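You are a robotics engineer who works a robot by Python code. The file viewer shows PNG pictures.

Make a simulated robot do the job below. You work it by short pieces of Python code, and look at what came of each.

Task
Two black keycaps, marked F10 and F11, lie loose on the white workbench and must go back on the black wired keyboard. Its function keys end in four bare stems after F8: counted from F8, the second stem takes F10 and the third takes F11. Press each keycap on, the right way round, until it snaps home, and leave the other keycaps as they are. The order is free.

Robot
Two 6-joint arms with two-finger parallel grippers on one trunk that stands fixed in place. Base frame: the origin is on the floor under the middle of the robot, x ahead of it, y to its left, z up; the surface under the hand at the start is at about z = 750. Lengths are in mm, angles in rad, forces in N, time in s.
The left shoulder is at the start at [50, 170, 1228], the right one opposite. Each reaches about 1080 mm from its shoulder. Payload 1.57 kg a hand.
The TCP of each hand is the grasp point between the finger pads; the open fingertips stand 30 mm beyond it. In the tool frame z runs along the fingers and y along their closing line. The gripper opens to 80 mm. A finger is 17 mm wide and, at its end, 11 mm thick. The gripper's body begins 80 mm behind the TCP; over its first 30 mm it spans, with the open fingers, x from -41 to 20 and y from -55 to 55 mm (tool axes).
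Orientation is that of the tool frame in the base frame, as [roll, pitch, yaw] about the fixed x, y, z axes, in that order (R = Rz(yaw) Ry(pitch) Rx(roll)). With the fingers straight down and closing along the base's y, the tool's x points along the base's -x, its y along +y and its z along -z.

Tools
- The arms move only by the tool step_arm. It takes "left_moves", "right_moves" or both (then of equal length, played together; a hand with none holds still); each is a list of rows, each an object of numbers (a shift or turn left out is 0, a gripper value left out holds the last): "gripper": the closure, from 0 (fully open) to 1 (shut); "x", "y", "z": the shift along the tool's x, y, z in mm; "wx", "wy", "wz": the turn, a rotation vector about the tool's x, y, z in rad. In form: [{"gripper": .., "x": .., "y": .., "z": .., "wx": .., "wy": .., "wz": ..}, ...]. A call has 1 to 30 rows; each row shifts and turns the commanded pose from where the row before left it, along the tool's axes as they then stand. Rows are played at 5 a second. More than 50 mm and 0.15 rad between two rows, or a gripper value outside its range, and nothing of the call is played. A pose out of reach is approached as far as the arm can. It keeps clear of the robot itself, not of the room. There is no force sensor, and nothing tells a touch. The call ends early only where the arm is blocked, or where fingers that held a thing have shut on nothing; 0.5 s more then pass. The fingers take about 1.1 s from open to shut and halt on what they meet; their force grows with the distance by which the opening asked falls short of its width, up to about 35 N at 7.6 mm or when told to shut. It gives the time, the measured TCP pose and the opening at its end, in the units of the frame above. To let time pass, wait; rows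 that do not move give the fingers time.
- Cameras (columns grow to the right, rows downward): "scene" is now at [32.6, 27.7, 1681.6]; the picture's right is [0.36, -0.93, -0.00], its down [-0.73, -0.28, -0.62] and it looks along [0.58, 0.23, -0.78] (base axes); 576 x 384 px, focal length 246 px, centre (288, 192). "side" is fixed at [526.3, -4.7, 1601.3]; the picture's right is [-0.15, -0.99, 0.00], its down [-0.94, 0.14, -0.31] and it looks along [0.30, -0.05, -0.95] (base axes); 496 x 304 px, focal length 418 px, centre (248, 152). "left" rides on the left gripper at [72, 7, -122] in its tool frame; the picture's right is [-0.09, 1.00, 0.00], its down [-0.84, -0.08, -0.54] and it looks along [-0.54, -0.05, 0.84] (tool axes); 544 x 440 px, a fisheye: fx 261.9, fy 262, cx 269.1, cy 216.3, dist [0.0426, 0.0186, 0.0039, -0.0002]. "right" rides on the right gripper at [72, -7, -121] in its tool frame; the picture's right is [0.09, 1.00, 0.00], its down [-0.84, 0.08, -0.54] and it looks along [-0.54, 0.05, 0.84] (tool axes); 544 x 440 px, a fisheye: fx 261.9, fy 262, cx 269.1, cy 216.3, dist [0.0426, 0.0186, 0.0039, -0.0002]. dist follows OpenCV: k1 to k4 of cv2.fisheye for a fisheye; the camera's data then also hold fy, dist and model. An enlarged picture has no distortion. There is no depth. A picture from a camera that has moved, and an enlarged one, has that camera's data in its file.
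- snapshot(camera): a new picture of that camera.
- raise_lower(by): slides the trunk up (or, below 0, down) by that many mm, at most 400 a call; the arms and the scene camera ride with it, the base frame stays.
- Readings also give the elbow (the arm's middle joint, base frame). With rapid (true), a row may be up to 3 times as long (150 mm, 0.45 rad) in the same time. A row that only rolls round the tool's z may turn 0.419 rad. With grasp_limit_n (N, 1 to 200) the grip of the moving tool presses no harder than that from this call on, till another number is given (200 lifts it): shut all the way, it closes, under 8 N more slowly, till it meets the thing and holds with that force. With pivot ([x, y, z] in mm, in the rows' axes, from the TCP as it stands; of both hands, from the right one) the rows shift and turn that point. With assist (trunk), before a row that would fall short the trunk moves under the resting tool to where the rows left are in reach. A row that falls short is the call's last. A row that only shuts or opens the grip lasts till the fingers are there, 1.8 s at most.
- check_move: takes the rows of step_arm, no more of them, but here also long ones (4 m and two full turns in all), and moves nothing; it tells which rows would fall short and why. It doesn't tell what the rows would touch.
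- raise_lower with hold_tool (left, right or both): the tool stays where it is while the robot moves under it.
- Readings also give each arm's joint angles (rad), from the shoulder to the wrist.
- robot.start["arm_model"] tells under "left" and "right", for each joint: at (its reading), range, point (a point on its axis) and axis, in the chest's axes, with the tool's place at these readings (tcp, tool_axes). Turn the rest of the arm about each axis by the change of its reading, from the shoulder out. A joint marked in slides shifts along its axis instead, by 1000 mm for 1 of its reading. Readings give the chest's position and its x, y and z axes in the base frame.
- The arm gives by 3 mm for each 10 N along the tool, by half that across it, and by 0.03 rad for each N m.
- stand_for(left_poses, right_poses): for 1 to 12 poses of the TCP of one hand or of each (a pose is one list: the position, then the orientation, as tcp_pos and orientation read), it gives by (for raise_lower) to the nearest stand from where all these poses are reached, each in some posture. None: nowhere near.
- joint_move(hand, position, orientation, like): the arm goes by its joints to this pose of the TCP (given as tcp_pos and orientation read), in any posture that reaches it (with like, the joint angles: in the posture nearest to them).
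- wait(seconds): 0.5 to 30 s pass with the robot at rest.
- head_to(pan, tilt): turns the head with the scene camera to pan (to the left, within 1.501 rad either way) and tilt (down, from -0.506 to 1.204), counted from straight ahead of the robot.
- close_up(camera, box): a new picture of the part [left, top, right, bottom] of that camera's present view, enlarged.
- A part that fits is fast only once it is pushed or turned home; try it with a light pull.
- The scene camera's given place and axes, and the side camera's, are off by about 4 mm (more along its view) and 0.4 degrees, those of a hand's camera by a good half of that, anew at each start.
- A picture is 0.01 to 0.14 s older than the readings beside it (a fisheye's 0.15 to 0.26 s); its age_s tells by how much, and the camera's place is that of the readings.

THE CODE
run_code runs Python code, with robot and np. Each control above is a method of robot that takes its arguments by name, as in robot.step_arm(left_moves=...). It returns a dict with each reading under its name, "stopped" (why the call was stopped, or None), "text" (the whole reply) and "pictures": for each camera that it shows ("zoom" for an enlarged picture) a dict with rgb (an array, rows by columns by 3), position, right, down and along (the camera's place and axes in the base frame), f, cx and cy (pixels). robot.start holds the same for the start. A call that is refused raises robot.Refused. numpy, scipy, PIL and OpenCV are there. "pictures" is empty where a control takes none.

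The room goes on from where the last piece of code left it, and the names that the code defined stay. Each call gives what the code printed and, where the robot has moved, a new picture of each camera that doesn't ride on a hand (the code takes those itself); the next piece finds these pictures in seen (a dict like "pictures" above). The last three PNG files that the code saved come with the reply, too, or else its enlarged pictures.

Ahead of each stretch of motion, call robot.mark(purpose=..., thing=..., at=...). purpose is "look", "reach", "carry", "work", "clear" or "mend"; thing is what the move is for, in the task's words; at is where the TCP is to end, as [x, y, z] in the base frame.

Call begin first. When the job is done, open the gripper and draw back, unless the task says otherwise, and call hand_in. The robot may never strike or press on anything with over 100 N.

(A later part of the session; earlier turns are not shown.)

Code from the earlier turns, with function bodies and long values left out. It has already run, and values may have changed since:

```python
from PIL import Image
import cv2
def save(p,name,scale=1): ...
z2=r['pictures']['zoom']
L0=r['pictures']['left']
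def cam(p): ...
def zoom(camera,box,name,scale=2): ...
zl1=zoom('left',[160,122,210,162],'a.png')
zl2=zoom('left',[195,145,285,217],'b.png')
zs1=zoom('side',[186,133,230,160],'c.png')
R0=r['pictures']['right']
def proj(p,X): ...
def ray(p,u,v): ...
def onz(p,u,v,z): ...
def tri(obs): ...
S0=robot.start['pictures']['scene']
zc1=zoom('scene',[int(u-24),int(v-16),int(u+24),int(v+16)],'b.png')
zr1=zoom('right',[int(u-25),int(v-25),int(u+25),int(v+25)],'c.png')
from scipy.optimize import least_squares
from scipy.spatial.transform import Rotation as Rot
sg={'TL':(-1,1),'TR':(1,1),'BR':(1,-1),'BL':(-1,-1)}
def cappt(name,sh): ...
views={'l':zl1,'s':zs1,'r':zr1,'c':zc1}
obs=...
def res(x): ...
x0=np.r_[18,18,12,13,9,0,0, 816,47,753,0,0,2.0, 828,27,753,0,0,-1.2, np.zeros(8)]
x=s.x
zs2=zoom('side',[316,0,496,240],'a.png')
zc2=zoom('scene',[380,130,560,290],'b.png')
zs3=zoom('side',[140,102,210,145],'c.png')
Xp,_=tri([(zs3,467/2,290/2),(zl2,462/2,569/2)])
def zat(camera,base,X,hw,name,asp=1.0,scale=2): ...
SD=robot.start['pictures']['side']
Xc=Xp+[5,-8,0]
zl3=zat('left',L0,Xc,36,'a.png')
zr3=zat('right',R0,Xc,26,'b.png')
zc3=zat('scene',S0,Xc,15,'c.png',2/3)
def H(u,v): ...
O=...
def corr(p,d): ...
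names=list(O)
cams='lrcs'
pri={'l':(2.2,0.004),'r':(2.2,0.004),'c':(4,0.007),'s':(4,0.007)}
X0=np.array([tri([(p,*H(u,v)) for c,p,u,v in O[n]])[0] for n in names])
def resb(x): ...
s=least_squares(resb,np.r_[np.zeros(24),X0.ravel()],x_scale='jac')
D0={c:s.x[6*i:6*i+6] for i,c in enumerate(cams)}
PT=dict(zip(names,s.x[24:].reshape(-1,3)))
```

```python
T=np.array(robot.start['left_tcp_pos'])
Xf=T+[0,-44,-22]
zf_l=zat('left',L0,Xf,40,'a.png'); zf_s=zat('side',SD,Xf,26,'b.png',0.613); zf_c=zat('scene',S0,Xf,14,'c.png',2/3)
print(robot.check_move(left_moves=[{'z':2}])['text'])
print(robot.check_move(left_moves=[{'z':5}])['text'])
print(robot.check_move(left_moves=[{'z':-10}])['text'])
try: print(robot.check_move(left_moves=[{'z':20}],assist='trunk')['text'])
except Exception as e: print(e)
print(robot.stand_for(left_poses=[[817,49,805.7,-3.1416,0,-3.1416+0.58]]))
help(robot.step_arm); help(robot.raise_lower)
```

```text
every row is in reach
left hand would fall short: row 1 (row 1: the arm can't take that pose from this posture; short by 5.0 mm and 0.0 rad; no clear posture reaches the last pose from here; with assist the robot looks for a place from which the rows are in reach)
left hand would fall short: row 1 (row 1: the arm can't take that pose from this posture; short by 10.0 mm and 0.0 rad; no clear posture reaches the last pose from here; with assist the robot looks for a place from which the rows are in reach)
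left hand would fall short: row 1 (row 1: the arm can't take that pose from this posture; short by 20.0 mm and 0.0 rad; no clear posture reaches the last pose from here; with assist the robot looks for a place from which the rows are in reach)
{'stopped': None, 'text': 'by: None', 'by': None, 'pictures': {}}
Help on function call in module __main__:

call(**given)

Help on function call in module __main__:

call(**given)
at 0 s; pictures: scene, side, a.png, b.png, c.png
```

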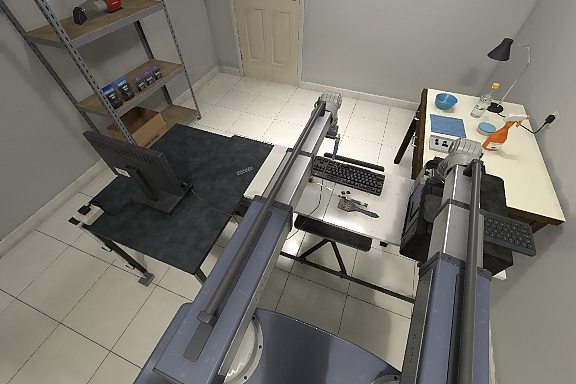

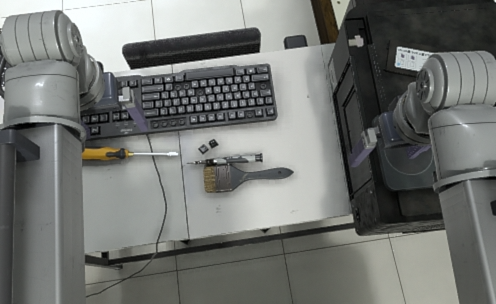

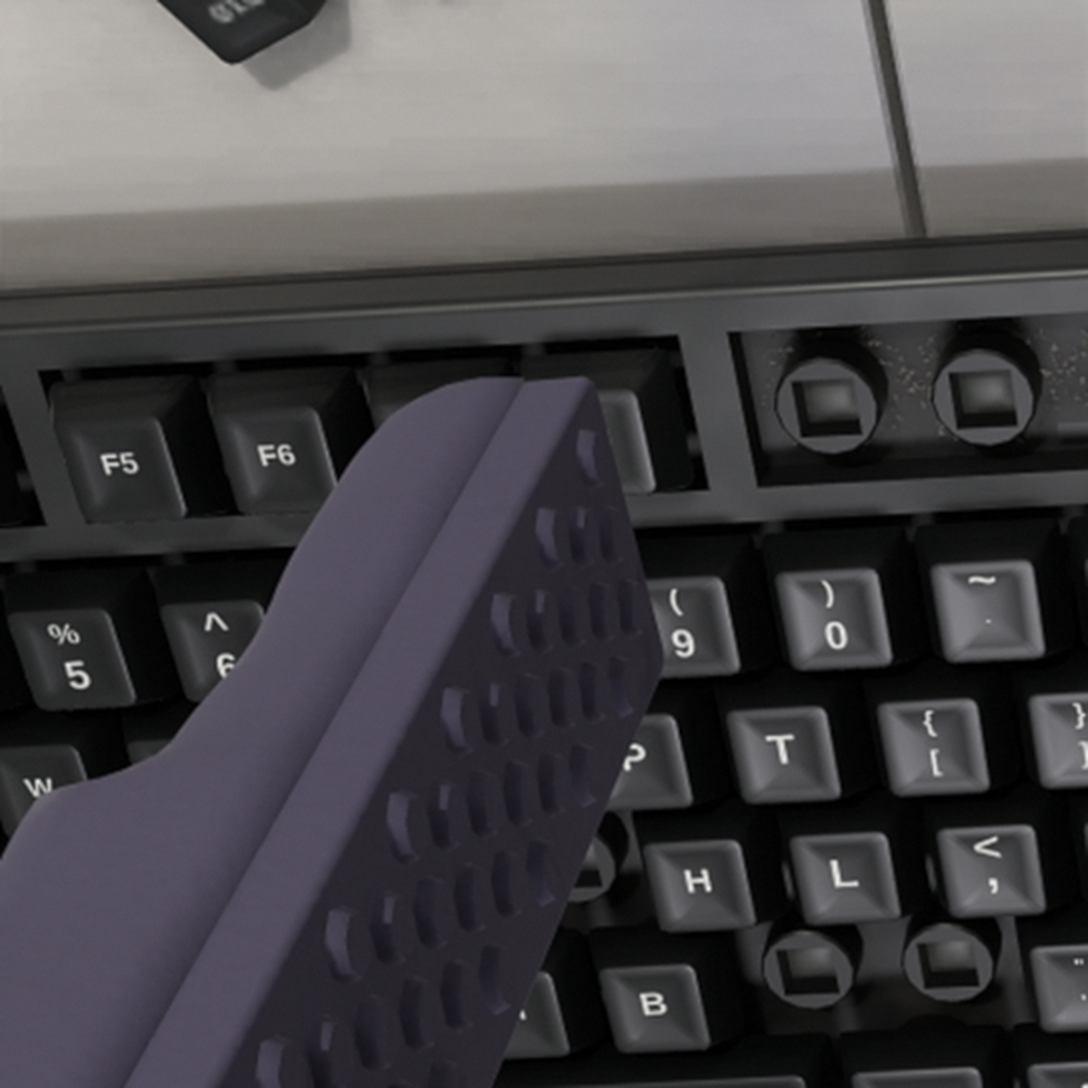

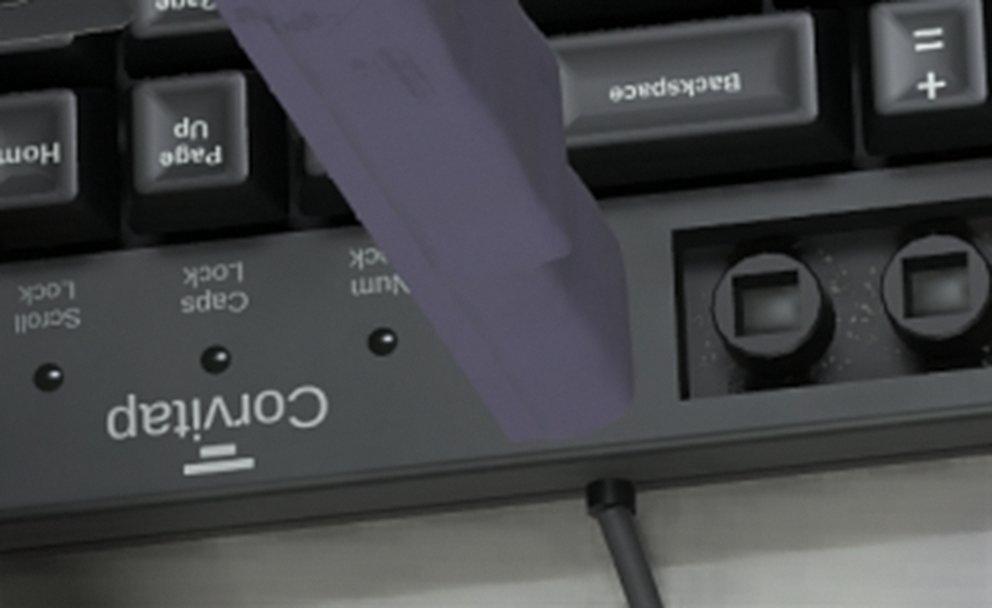

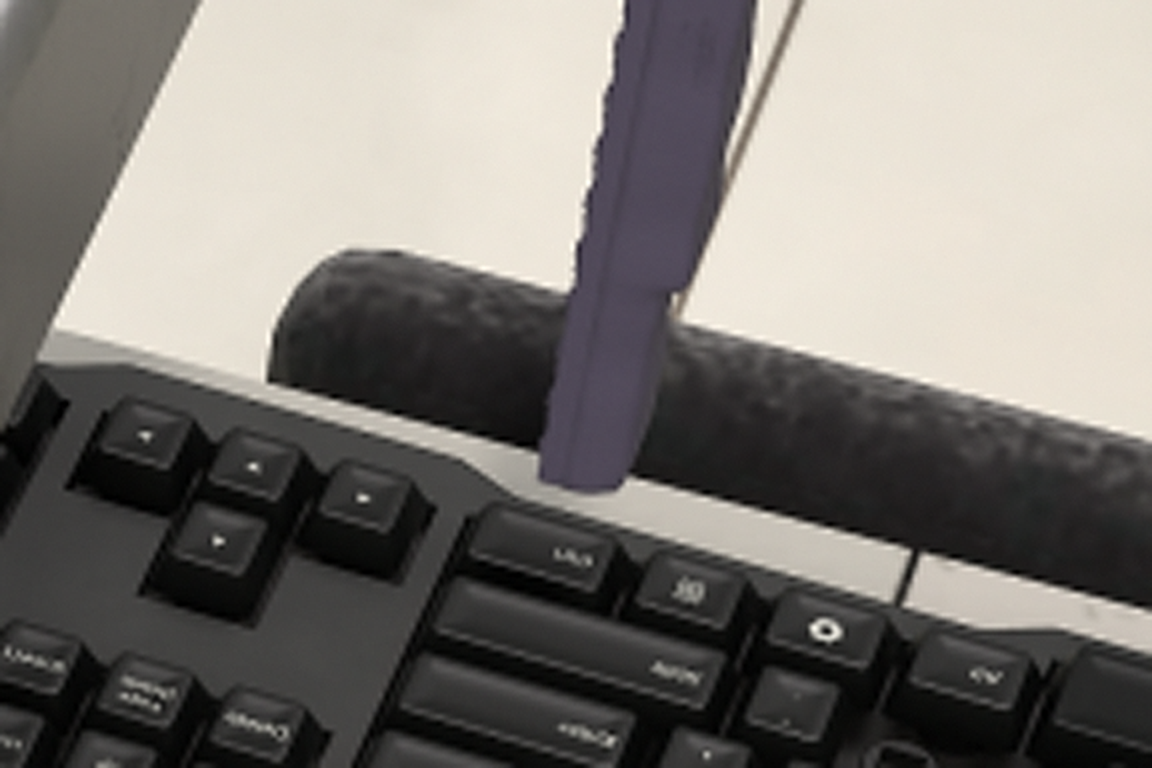

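```python
def C(p,c): return corr(p,D0[c])
print('printer bottom near-left',tri([(C(zs2,'s'),*H(638,588)),(C(zc2,'c'),*H(308,588))]))
print('printer top near-left',tri([(C(zs2,'s'),*H(704,566)),(C(zc2,'c'),*H(394,499))]))
print('wless kb corner',tri([(C(zs2,'s'),*H(720,476)),(C(zc2,'c'),*H(421,432)),(C(R0,'r'),*H(518,208))]))
print('printer near right top', onz(C(zc2,'c'),*H(848,640),900))
for uv in [(215,604),(620,543)]: print('edge',onz(C(zs2,'s'),*H(*uv),753))
print('chair near', [onz(C(zc2,'c'),*H(165,583),z) for z in (450,600,700,750)])
def Rm(o): return Rot.from_euler('xyz',o).as_matrix()
RT=Rm(robot.start['left_orientation'])
def toolplane(p,u,v,T,R,ax,val):
    o=R.T@(p['position']-T); d=R.T@ray(p,u,v); return o+d*(val-o[ax])/d[ax]
for uv in [(590,378),(662,670),(500,1085),(190,1085)]: print(uv,toolplane(zf_l,*H(*uv),T,RT,1,-40.5), toolplane(C(zf_l,'l'),*H(*uv),T,RT,1,-40.5))
for uv in [(590,378),(662,670),(524,380),(480,379),(440,388),(400,408),(375,432)]: print(uv,toolplane(zf_l,*H(*uv),T,RT,2,30))
for uv in [(510,438),(548,440),(590,432),(620,418),(632,398)]: print('side',uv,toolplane(C(zf_s,'s'),*H(*uv),T,RT,2,30))
for uv in [(540,478),(567,484),(600,492),(622,487)]: print('scene',uv,toolplane(C(zf_c,'c'),*H(*uv),T,RT,2,30))
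z=zoom('scene',[250,170,460,310],'a.png')
zf_l2=zat('left',L0,T+[0,44,-22],40,'b.png')
z=zoom('side',[150,200,420,304],'c.png')
```

```text
printer bottom near-left (array([ 599.03, -233.8 ,  756.44]), array([1.39, 1.39]))
printer top near-left (array([ 592.67, -236.06,  920.95]), array([3.22, 3.22]))
wless kb corner (array([ 643.42, -249.06,  941.8 ]), array([1.36, 1.61, 2.15]))
printer near right top [ 607.71 -545.04  900.  ]
edge [635.92  99.41 753.  ]
edge [ 636.37 -227.03  753.  ]
chair near [array([ 734.12, -173.28,  450.  ]), array([ 648.84, -148.44,  600.  ]), array([ 591.99, -131.88,  700.  ]), array([ 563.57, -123.6 ,  750.  ])]
(590, 378) [ 10.49 -40.5   20.46] [ 10.37 -40.5   23.09]
(662, 670) [ -5.42 -40.5   19.92] [ -5.72 -40.5   22.66]
(500, 1085) [ -5.83 -40.5  -14.02] [ -6.25 -40.5  -11.6 ]
(190, 1085) [ 12.   -40.5  -37.35] [ 11.7  -40.5  -35.26]
(590, 378) [  6.34 -43.64  30.  ]
(662, 670) [-10.95 -43.83  30.  ]
(524, 380) [  6.54 -47.03  30.  ]
(480, 379) [  6.81 -49.25  30.  ]
(440, 388) [  6.51 -51.42  30.  ]
(400, 408) [  5.6  -53.76  30.  ]
(375, 432) [  4.39 -55.41  30.  ]
side (510, 438) [  7.2  -40.79  30.  ]
side (548, 440) [  7.85 -43.93  30.  ]
side (590, 432) [  7.65 -47.45  30.  ]
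side (620, 418) [  6.77 -50.03  30.  ]
side (632, 398) [  5.13 -51.15  30.  ]
scene (540, 478) [  5.62 -40.44  30.  ]
scene (567, 484) [  5.43 -43.96  30.  ]
scene (600, 492) [  5.33 -48.29  30.  ]
scene (622, 487) [  3.4  -50.69  30.  ]
at 0 s; pictures: a.png, b.png, c.png
```

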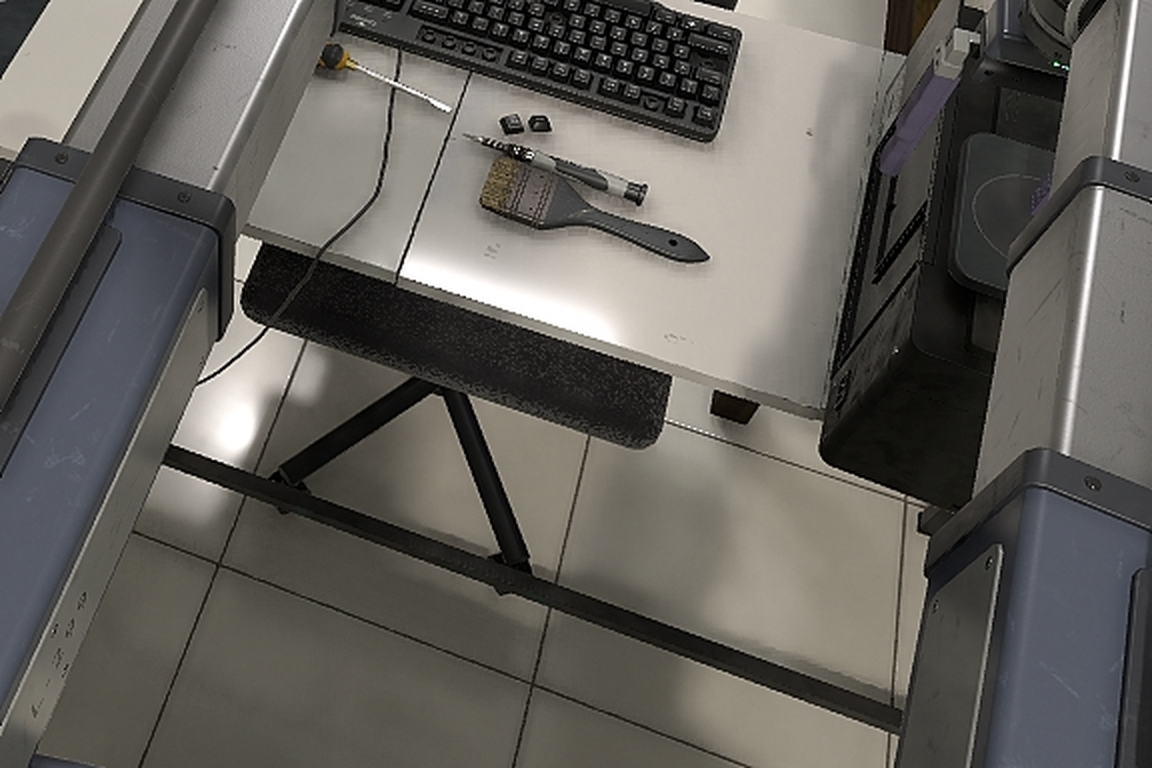

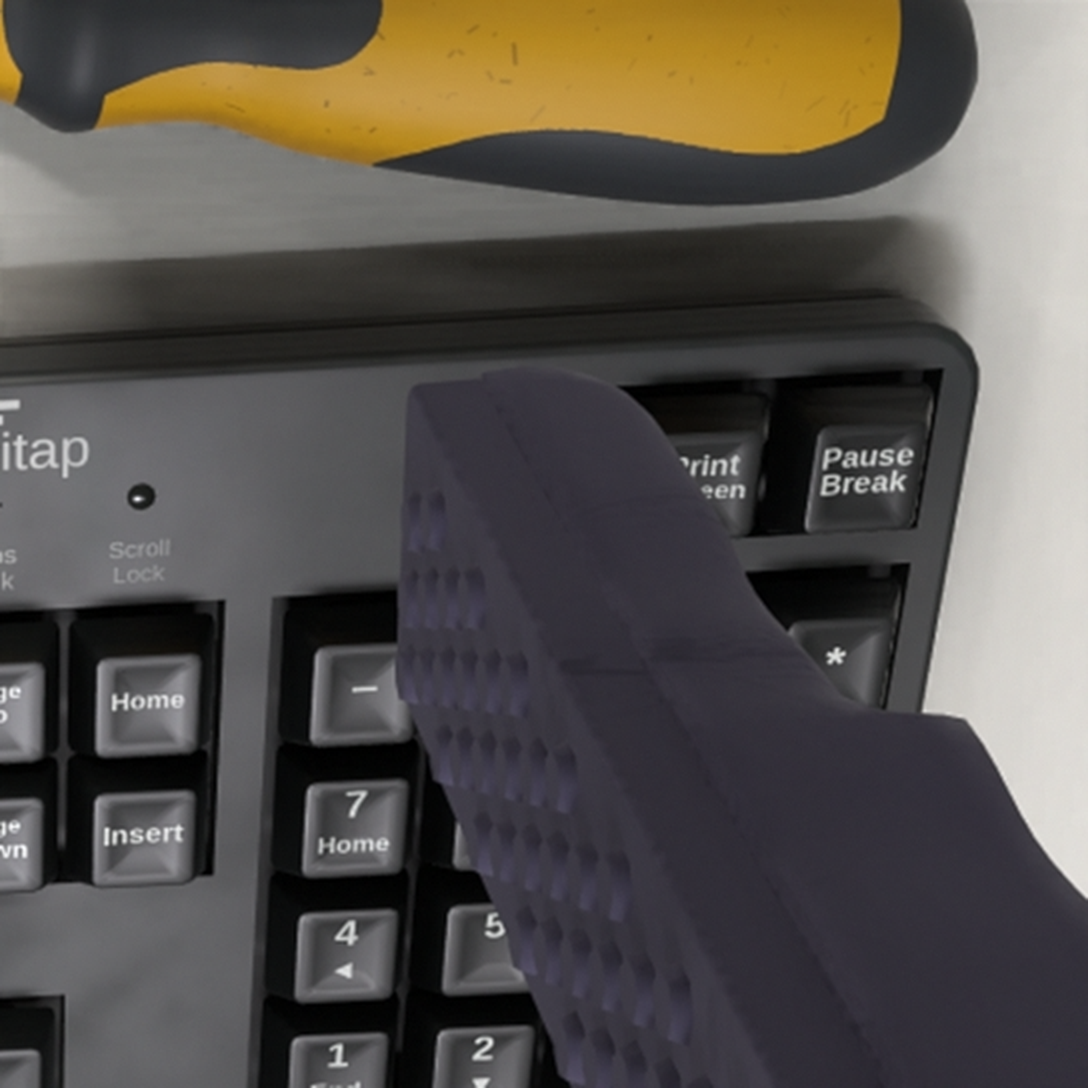

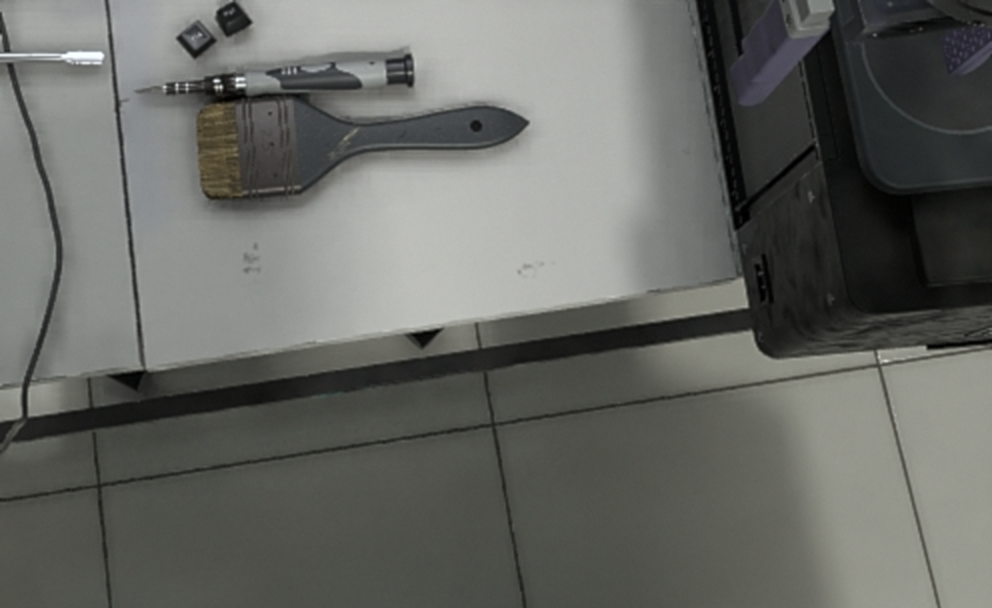

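```python
for uv in [(410,385),(398,690)]: print(uv,toolplane(zf_l2,*H(*uv),T,RT,2,30))
print(robot.check_move(left_moves=[{'z':10}],right_moves=[{'z':10}])['text'])
state=dict(robot.start)
def pose(h,st=None):
    st=st or state
    return np.array(st[h+'_tcp_pos'],float),Rm(st[h+'_orientation'])
LW=220.0
def path(p0,R0_,xy1,R1,n,ease=True):
    # wrist centre keeps its height
    zw=(p0-LW*R0_[:,2])[2]; rv=Rot.from_matrix(R0_.T@R1).as_rotvec(); out=[]
    for i in range(1,n+1):
        s=i/n
        if ease: s=0.5*s+0.5*(3*s*s-2*s**3)
        R=R0_@Rot.from_rotvec(rv*s).as_matrix()
        xy=p0[:2]+(np.asarray(xy1)[:2]-p0[:2])*s
        out.append((np.r_[xy,zw+LW*R[2,2]],R))
    return out
def rows_of(p0,R0_,ps,grip=None,g0=None):
    rows=[]; p,R=p0,R0_
    for i,(q,Q) in enumerate(ps):
        d=R.T@(q-p); w=Rot.from_matrix(R.T@Q).as_rotvec()
        r=dict(x=d[0],y=d[1],z=d[2],wx=w[0],wy=w[1],wz=w[2])
        if grip is not None: r['gripper']=grip if g0 is None else g0+(grip-g0)*(i+1)/len(ps)
        rows.append({k:float(v) for k,v in r.items()}); p,R=q,Q
    return rows
def Rdown(az):  # tool x at azimuth az (deg), fingers down
    a=np.radians(az); x=np.array([np.cos(a),np.sin(a),0]); z=np.array([0,0,-1.]); return np.c_[x,np.cross(z,x),z]
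def Rx(d): return Rot.from_euler('x',d,degrees=True).as_matrix()
def Ry(d): return Rot.from_euler('y',d,degrees=True).as_matrix()
def Rz(d): return Rot.from_euler('z',d,degrees=True).as_matrix()
# right park
RR=Rdown(180+33)@Ry(-36); Wr=np.array([470,-175.]); print('right z axis',RR[:,2]); xyR=Wr+LW*RR[:2,2]; print(xyR)
# left over F11, top leaning to the cap's rear
RL=Rdown(123.2); print('tool y',RL[:,1]); RL=RL@Rx(-8); print('left z axis',RL[:,2])
xyL=np.array([816.1,48.9])-30*RL[:2,2]
pl,Rl=pose('left'); pr,Rr=pose('right')
n=10
rl=rows_of(pl,Rl,path(pl,Rl,xyL,RL,n),grip=1-24/80,g0=0); rr=rows_of(pr,Rr,path(pr,Rr,xyR,RR,n))
print([ (round(np.linalg.norm([r['x'],r['y'],r['z']])),round(np.linalg.norm([r['wx'],r['wy'],r['wz']]),3)) for r in rl+rr])
for q,Q in path(pr,Rr,xyR,RR,n): print(q+30*Q[:,2], q-LW*Q[:,2])
print(robot.check_move(left_moves=rl,right_moves=rr)['text'])
# where would the work area fall in the right picture
q,Q=path(pr,Rr,xyR,RR,n)[-1]; q=q+[0,0,-215]
fake=dict(R0); fake['position']=q+Q@[72,-7,-121]
for k in ('right','down','along'): fake[k]=Q@Rr.T@R0[k]
print(fake['position'],proj(fake,PT['F11']),proj(fake,PT['P11']))
```

```text
(410, 385) [ 6.29 40.17 30.  ]
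(398, 690) [-11.12  40.18  30.  ]
left hand would fall short: row 1 (row 1: the arm can't take that pose from this posture; short by 10.0 mm and 0.0 rad; no clear posture reaches the last pose from here; with assist the robot looks for a place from which the rows are in reach)
right hand would fall short: row 1 (row 1: the arm can't take that pose from this posture; short by 10.0 mm and 0.0 rad; no clear posture reaches the last pose from here; with assist the robot looks for a place from which the rows are in reach)
right z axis [ 0.49  0.32 -0.81]
[ 578.45 -104.57]
tool y [0.84 0.55 0.  ]
left z axis [ 0.12  0.08 -0.99]
[(8, np.float64(0.064)), (11, np.float64(0.088)), (13, np.float64(0.106)), (15, np.float64(0.118)), (16, np.float64(0.124)), (16, np.float64(0.124)), (15, np.float64(0.118)), (13, np.float64(0.106)), (11, np.float64(0.088)), (8, np.float64(0.064)), (11, np.float64(0.054)), (15, np.float64(0.074)), (18, np.float64(0.09)), (21, np.float64(0.1)), (22, np.float64(0.105)), (22, np.float64(0.105)), (22, np.float64(0.1)), (20, np.float64(0.09)), (17, np.float64(0.074)), (12, np.float64(0.054))]
[ 680.56 -230.92  976.6 ] [ 670.84 -233.61 1226.4 ]
[ 672.65 -218.43  977.56] [ 649.79 -225.93 1226.4 ]
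[ 663.07 -203.29  979.75] [ 624.81 -217.4  1226.4 ]
[ 652.31 -186.32  983.49] [ 597.62 -208.76 1226.4 ]
[ 640.9  -168.37  988.87] [ 569.9  -200.59 1226.4 ]
[ 629.34 -150.3   995.67] [ 543.21 -193.25 1226.4 ]
[ 618.19 -133.01 1003.39] [ 518.9  -186.95 1226.4 ]
[ 608.04 -117.42 1011.31] [ 498.06 -181.77 1226.4 ]
[ 599.51 -104.43 1018.54] [ 481.55 -177.77 1226.4 ]
[ 593.24  -94.97 1024.15] [ 470.  -175.  1226.4]
every row is in reach
[ 473.76 -180.9   888.99] [258.64 235.96] [270.81 254.05]
at 0 s; pictures: scene, side
```

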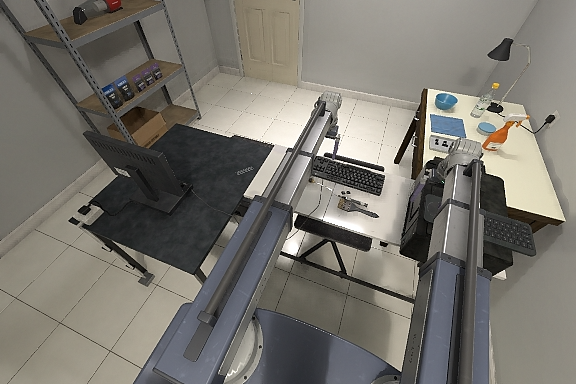

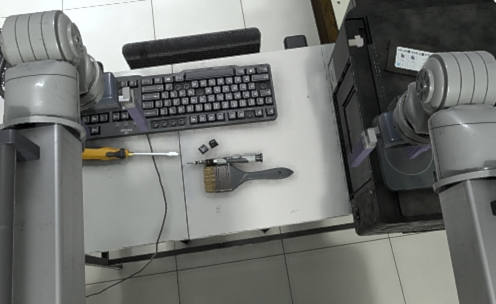

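```python
cmd={'left':pose('left'),'right':pose('right')}
def upd(r):
    for k,v in r.items():
        if k not in ('pictures','text'): state[k]=v
    print('t',state['t'],'L',np.array(state['left_tcp_pos']),np.round(state['left_orientation'],3).tolist(),'w',state['left_grip_width'],'chest',state['chest position'][2],'stopped',r['stopped'])
shots=[]   # (hand, picture, tcp, R)
RL=Rdown(123.2)@Rx(-12)
tipF11=np.array([816.3,48.6,759.7]); pL=tipF11-30*RL[:,2]
robot.mark(purpose='reach',thing='F11 keycap',at=pL.tolist())
n=10
psl=path(pl,Rl,pL,RL,n); psr=path(pr,Rr,xyR,RR,n)
rl=rows_of(pl,Rl,psl,grip=1-21/80,g0=0); rr=rows_of(pr,Rr,psr)
print(robot.check_move(left_moves=rl,right_moves=rr)['text'])
r=robot.step_arm(left_moves=rl,right_moves=rr); upd(r); print(r['text'])
cmd['left']=psl[-1]; cmd['right']=psr[-1]
print(cmd['left'][0],Rot.from_matrix(cmd['left'][1]).as_euler('xyz').round(3).tolist(),cmd['right'][0])
ok=r['stopped'] is None and np.linalg.norm(pose('right')[0]-cmd['right'][0])<8
if ok:
    st1=dict(state)
    L1=robot.snapshot(camera='left')['pictures']['left']; R1=robot.snapshot(camera='right')['pictures']['right']
    mid=(PT['F11']+PT['F10'])/2
    l1a=zat('left',L1,mid,30,'l1a.png'); l1b=zat('left',L1,Xp+[5,5,0],45,'l1b.png')
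    r1a=zat('right',R1,mid,24,'r1a.png'); r1b=zat('right',R1,Xp+[5,5,0],26,'r1b.png')
    r=robot.raise_lower(by=-180); upd(r); print(r['text'])
    st2=dict(state)
    L2=robot.snapshot(camera='left')['pictures']['left']; R2=robot.snapshot(camera='right')['pictures']['right']
    save(L2,'a.png',2); save(R2,'b.png',2); r2a=zat('right',R2,mid+[0,0,15],30,'c.png')
```

```text
every row is in reach
t 3.0 L [ 810.8   45.9 1011. ] [2.93, -0.001, 2.15] w 21.5 chest 1226.7 stopped None
t: 3.0
left_tcp_pos: [810.8, 45.9, 1011.0]
left_orientation: [2.93, -0.001, 2.15]
left_grip_width: 21.5
left_joint angles: [-0.206, 0.0, 0.154, 0.183, -0.15, -1.424, -0.775]
left_elbow: [676.6, 39.1, 1226.2]
right_tcp_pos: [577.6, -103.9, 1049.1]
right_orientation: [3.14, 0.632, -2.569]
right_grip_width: 80.1
right_joint angles: [0.01, 0.0, 0.016, 0.002, 0.386, -1.058, -0.688]
right_elbow: [369.3, -176.3, 1227.9]
left joints allow a turn about the tool's z of: [2.094, -3.665]
right joints allow a turn about the tool's z of: [3.665, -2.269]
trunk travel left (down, up): [-733.0, 237.0]
chest position: [-0.3, 0.2, 1226.7]
chest axes: [[1.0, 0.0, -0.0005], [0.0, 1.0, 0.0002], [0.0005, -0.0002, 1.0]]
head pan, tilt: [0.372, 0.895]
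[ 811.08   45.18 1010.51] [2.932, 0.0, 2.15] [ 578.45 -104.57 1048.42]
t 5.5 L [810.5  46.4 831.6] [2.93, -0.001, 2.152] w 21.5 chest 1048.4 stopped None
t: 5.5
left_tcp_pos: [810.5, 46.4, 831.6]
left_orientation: [2.93, -0.001, 2.152]
left_grip_width: 21.5
left_joint angles: [-0.204, 0.0, 0.154, 0.183, -0.15, -1.424, -0.775]
left_elbow: [673.7, 42.1, 1048.2]
right_tcp_pos: [578.2, -104.8, 868.8]
right_orientation: [-3.14, 0.628, -2.568]
right_grip_width: 80.1
right_joint angles: [0.009, 0.0, 0.016, 0.002, 0.38, -1.056, -0.684]
right_elbow: [370.4, -174.1, 1052.2]
trunk travel left (down, up): [-553.0, 417.0]
chest position: [1.0, 0.3, 1048.4]
chest axes: [[1.0, 0.0, -0.0004], [0.0, 1.0, 0.0002], [0.0004, -0.0002, 1.0]]
head pan, tilt: [0.372, 0.895]
at 6 s; pictures: scene, side, a.png, b.png, c.png
```

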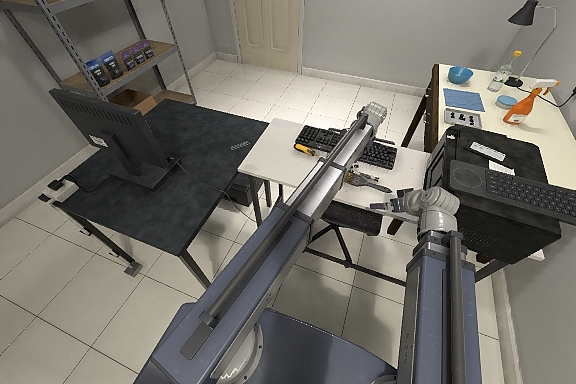

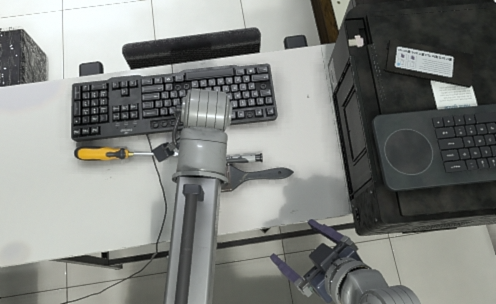

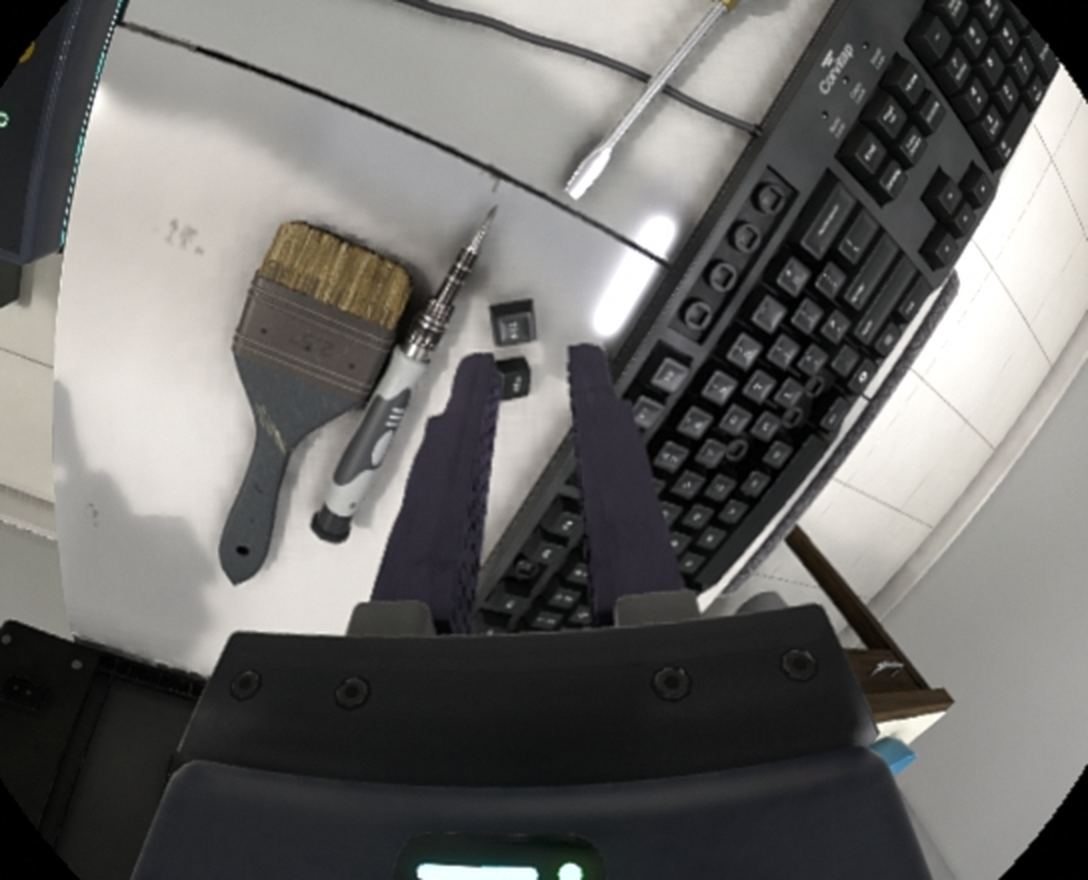

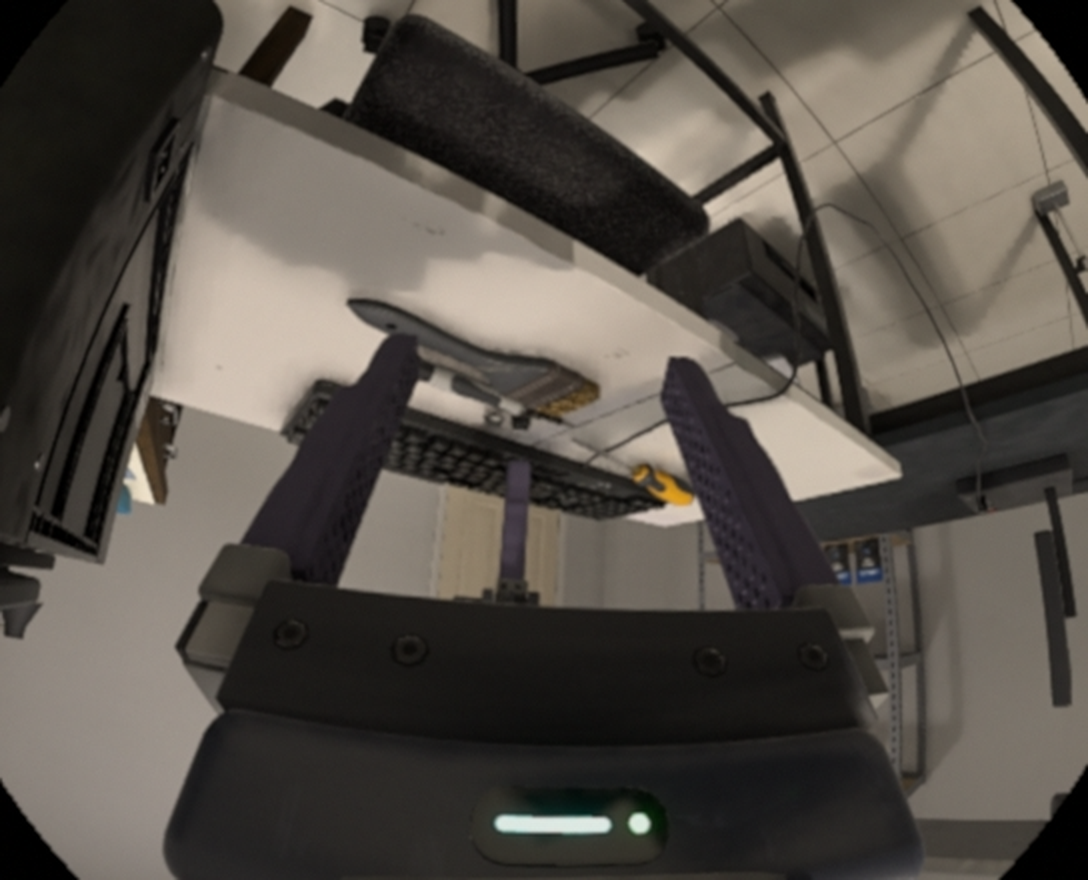

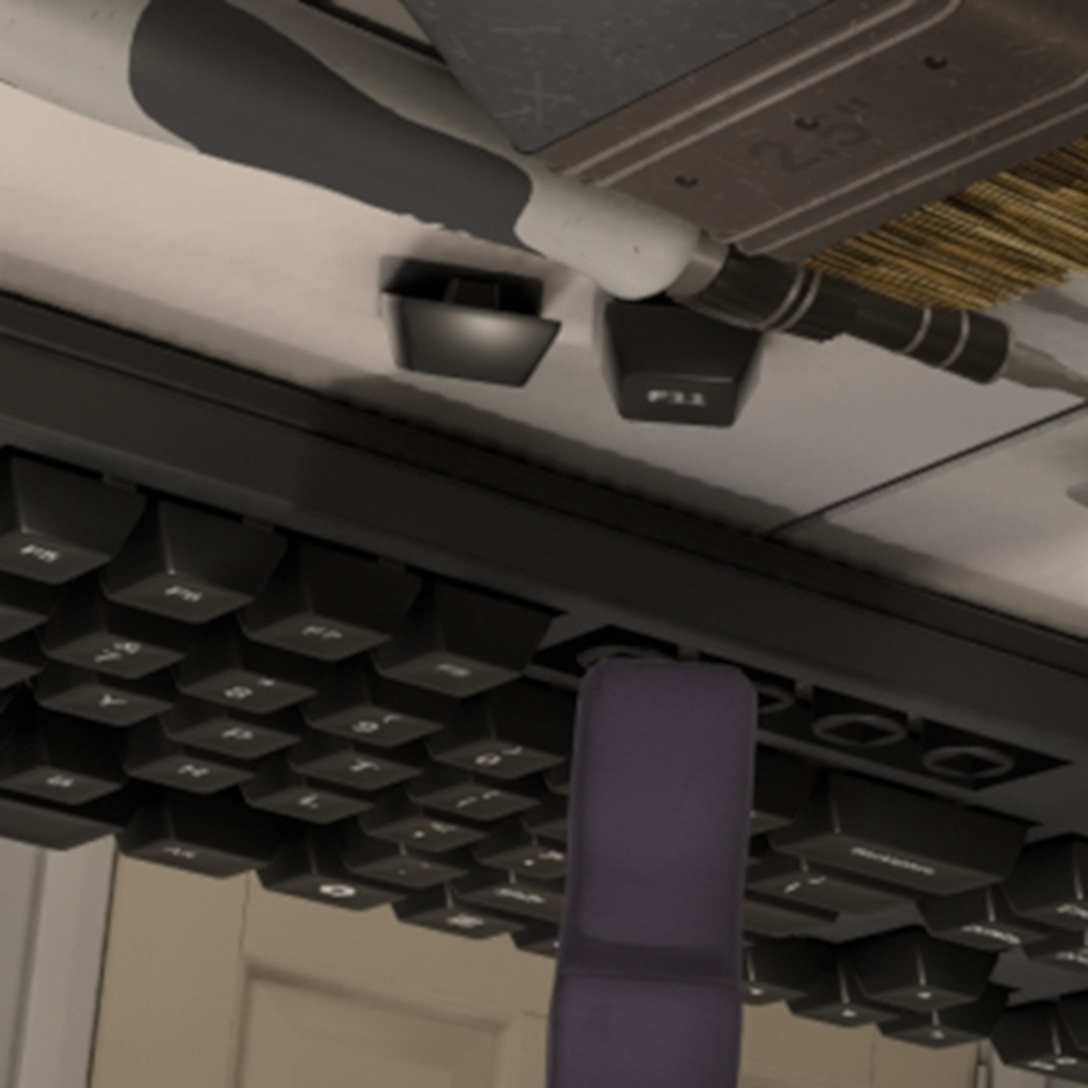

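```python
def saveg(p,name,scale=2,gamma=0.6,marks=None):
    a=(255*(np.asarray(p['rgb'])/255.0)**gamma).astype(np.uint8)
    a=cv2.resize(a,None,fx=scale,fy=scale,interpolation=cv2.INTER_CUBIC)
    if marks:
        for pts,col,closed in marks:
            q=((np.asarray(pts)+0.5)*scale-0.5)
            if closed is None:
                for t in q: cv2.circle(a,(int(t[0]*16),int(t[1]*16)),3*16,col,1,cv2.LINE_AA,4)
            else: cv2.polylines(a,[(q*16).astype(np.int32)],closed,col,1,cv2.LINE_AA,4)
    Image.fromarray(a).save(name)
l2a=zoom('left',[226,138,306,218],'a.png'); saveg(l2a,'a.png')
l2b=zoom('left',[312,85,424,197],'b.png'); saveg(l2b,'b.png')
r2b=zat('right',R2,mid+[0,0,-3],14,'c.png'); saveg(r2b,'c.png')
```

```text
at 6 s; pictures: a.png, b.png, c.png
```

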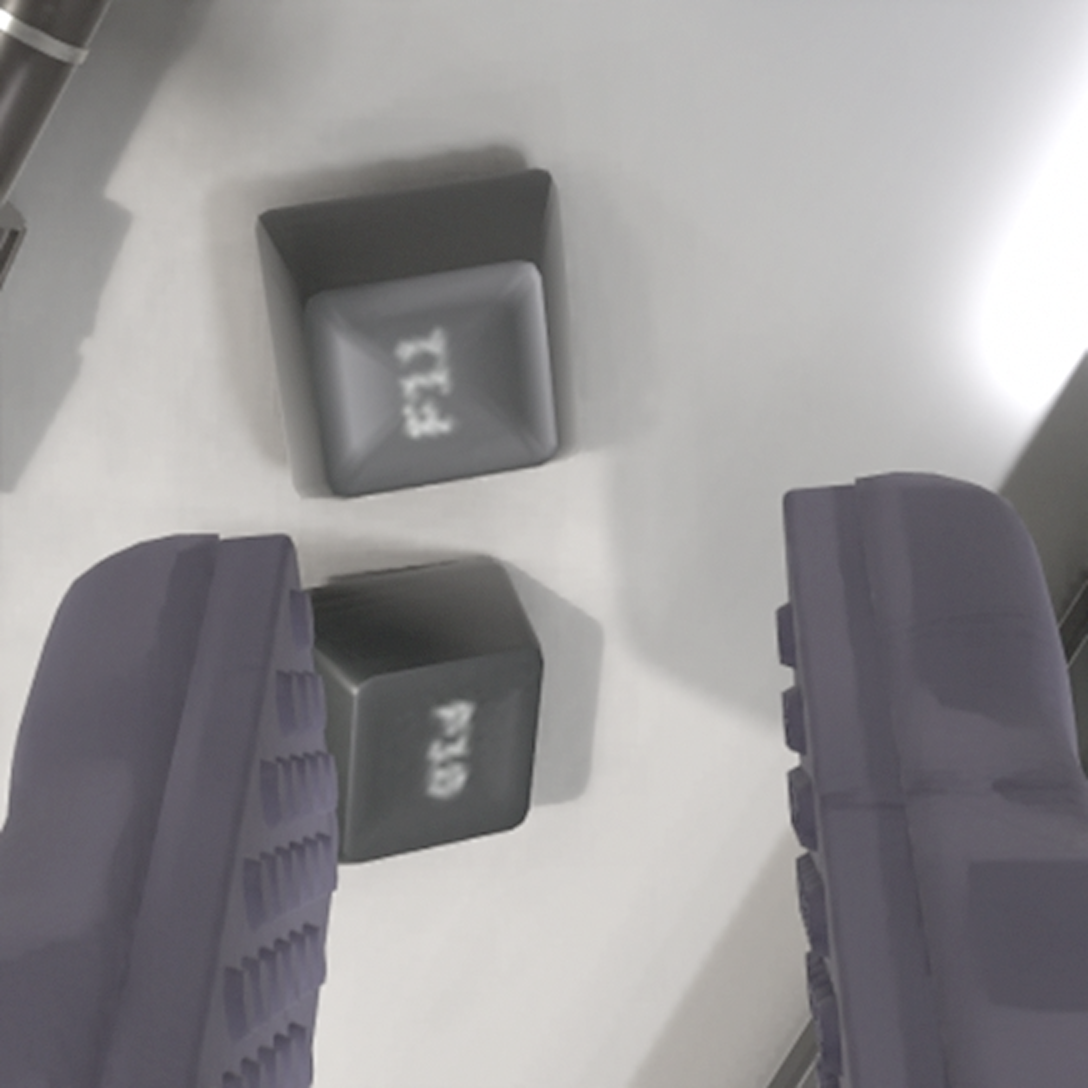

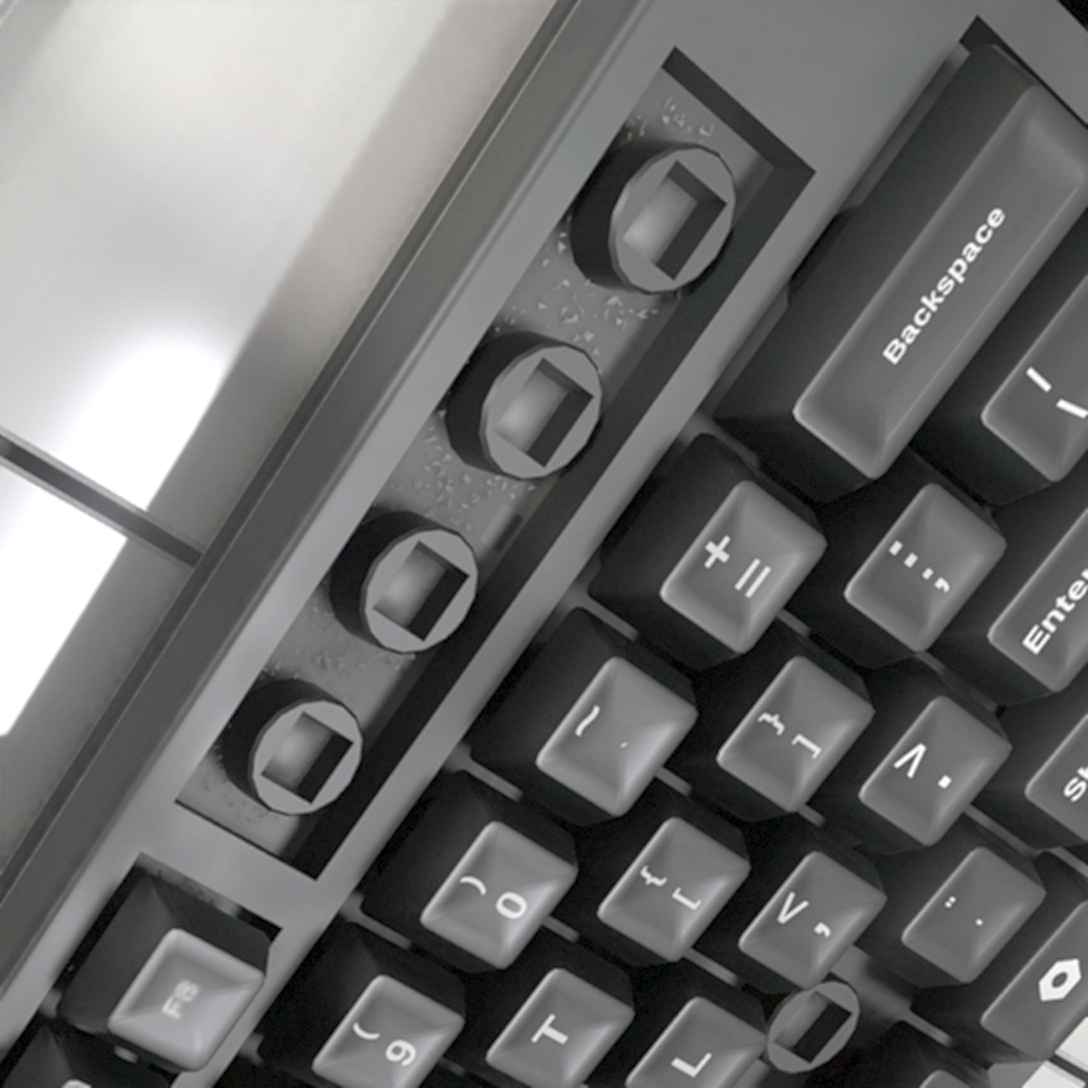

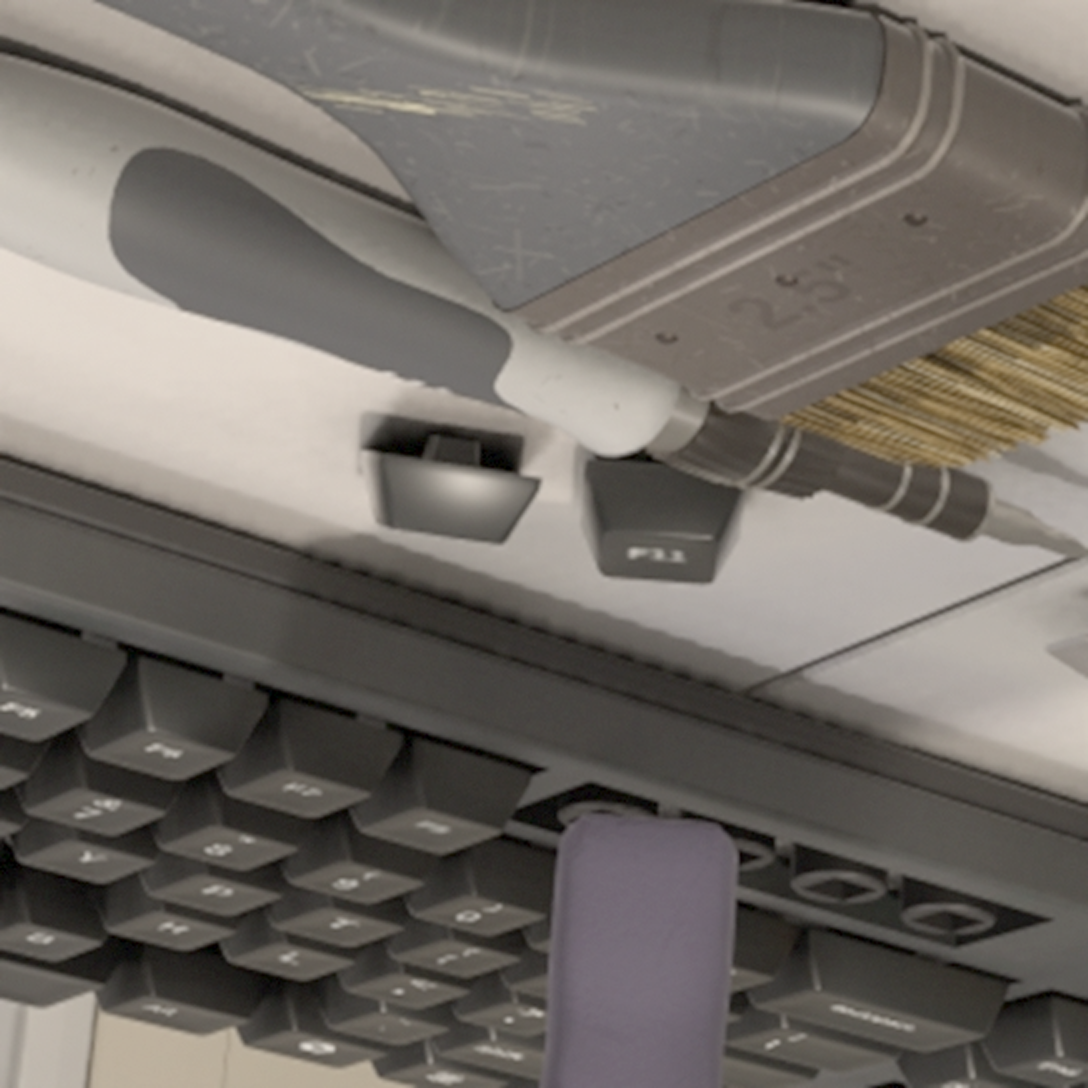

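```python
saveg(l1a,'a.png'); saveg(l1b,'b.png')
r2c=zat('right',R2,Xp+[0,-5,3],20,'c.png'); saveg(r2c,'c.png',gamma=0.5)
```

```text
at 6 s; pictures: a.png, b.png, c.png
```

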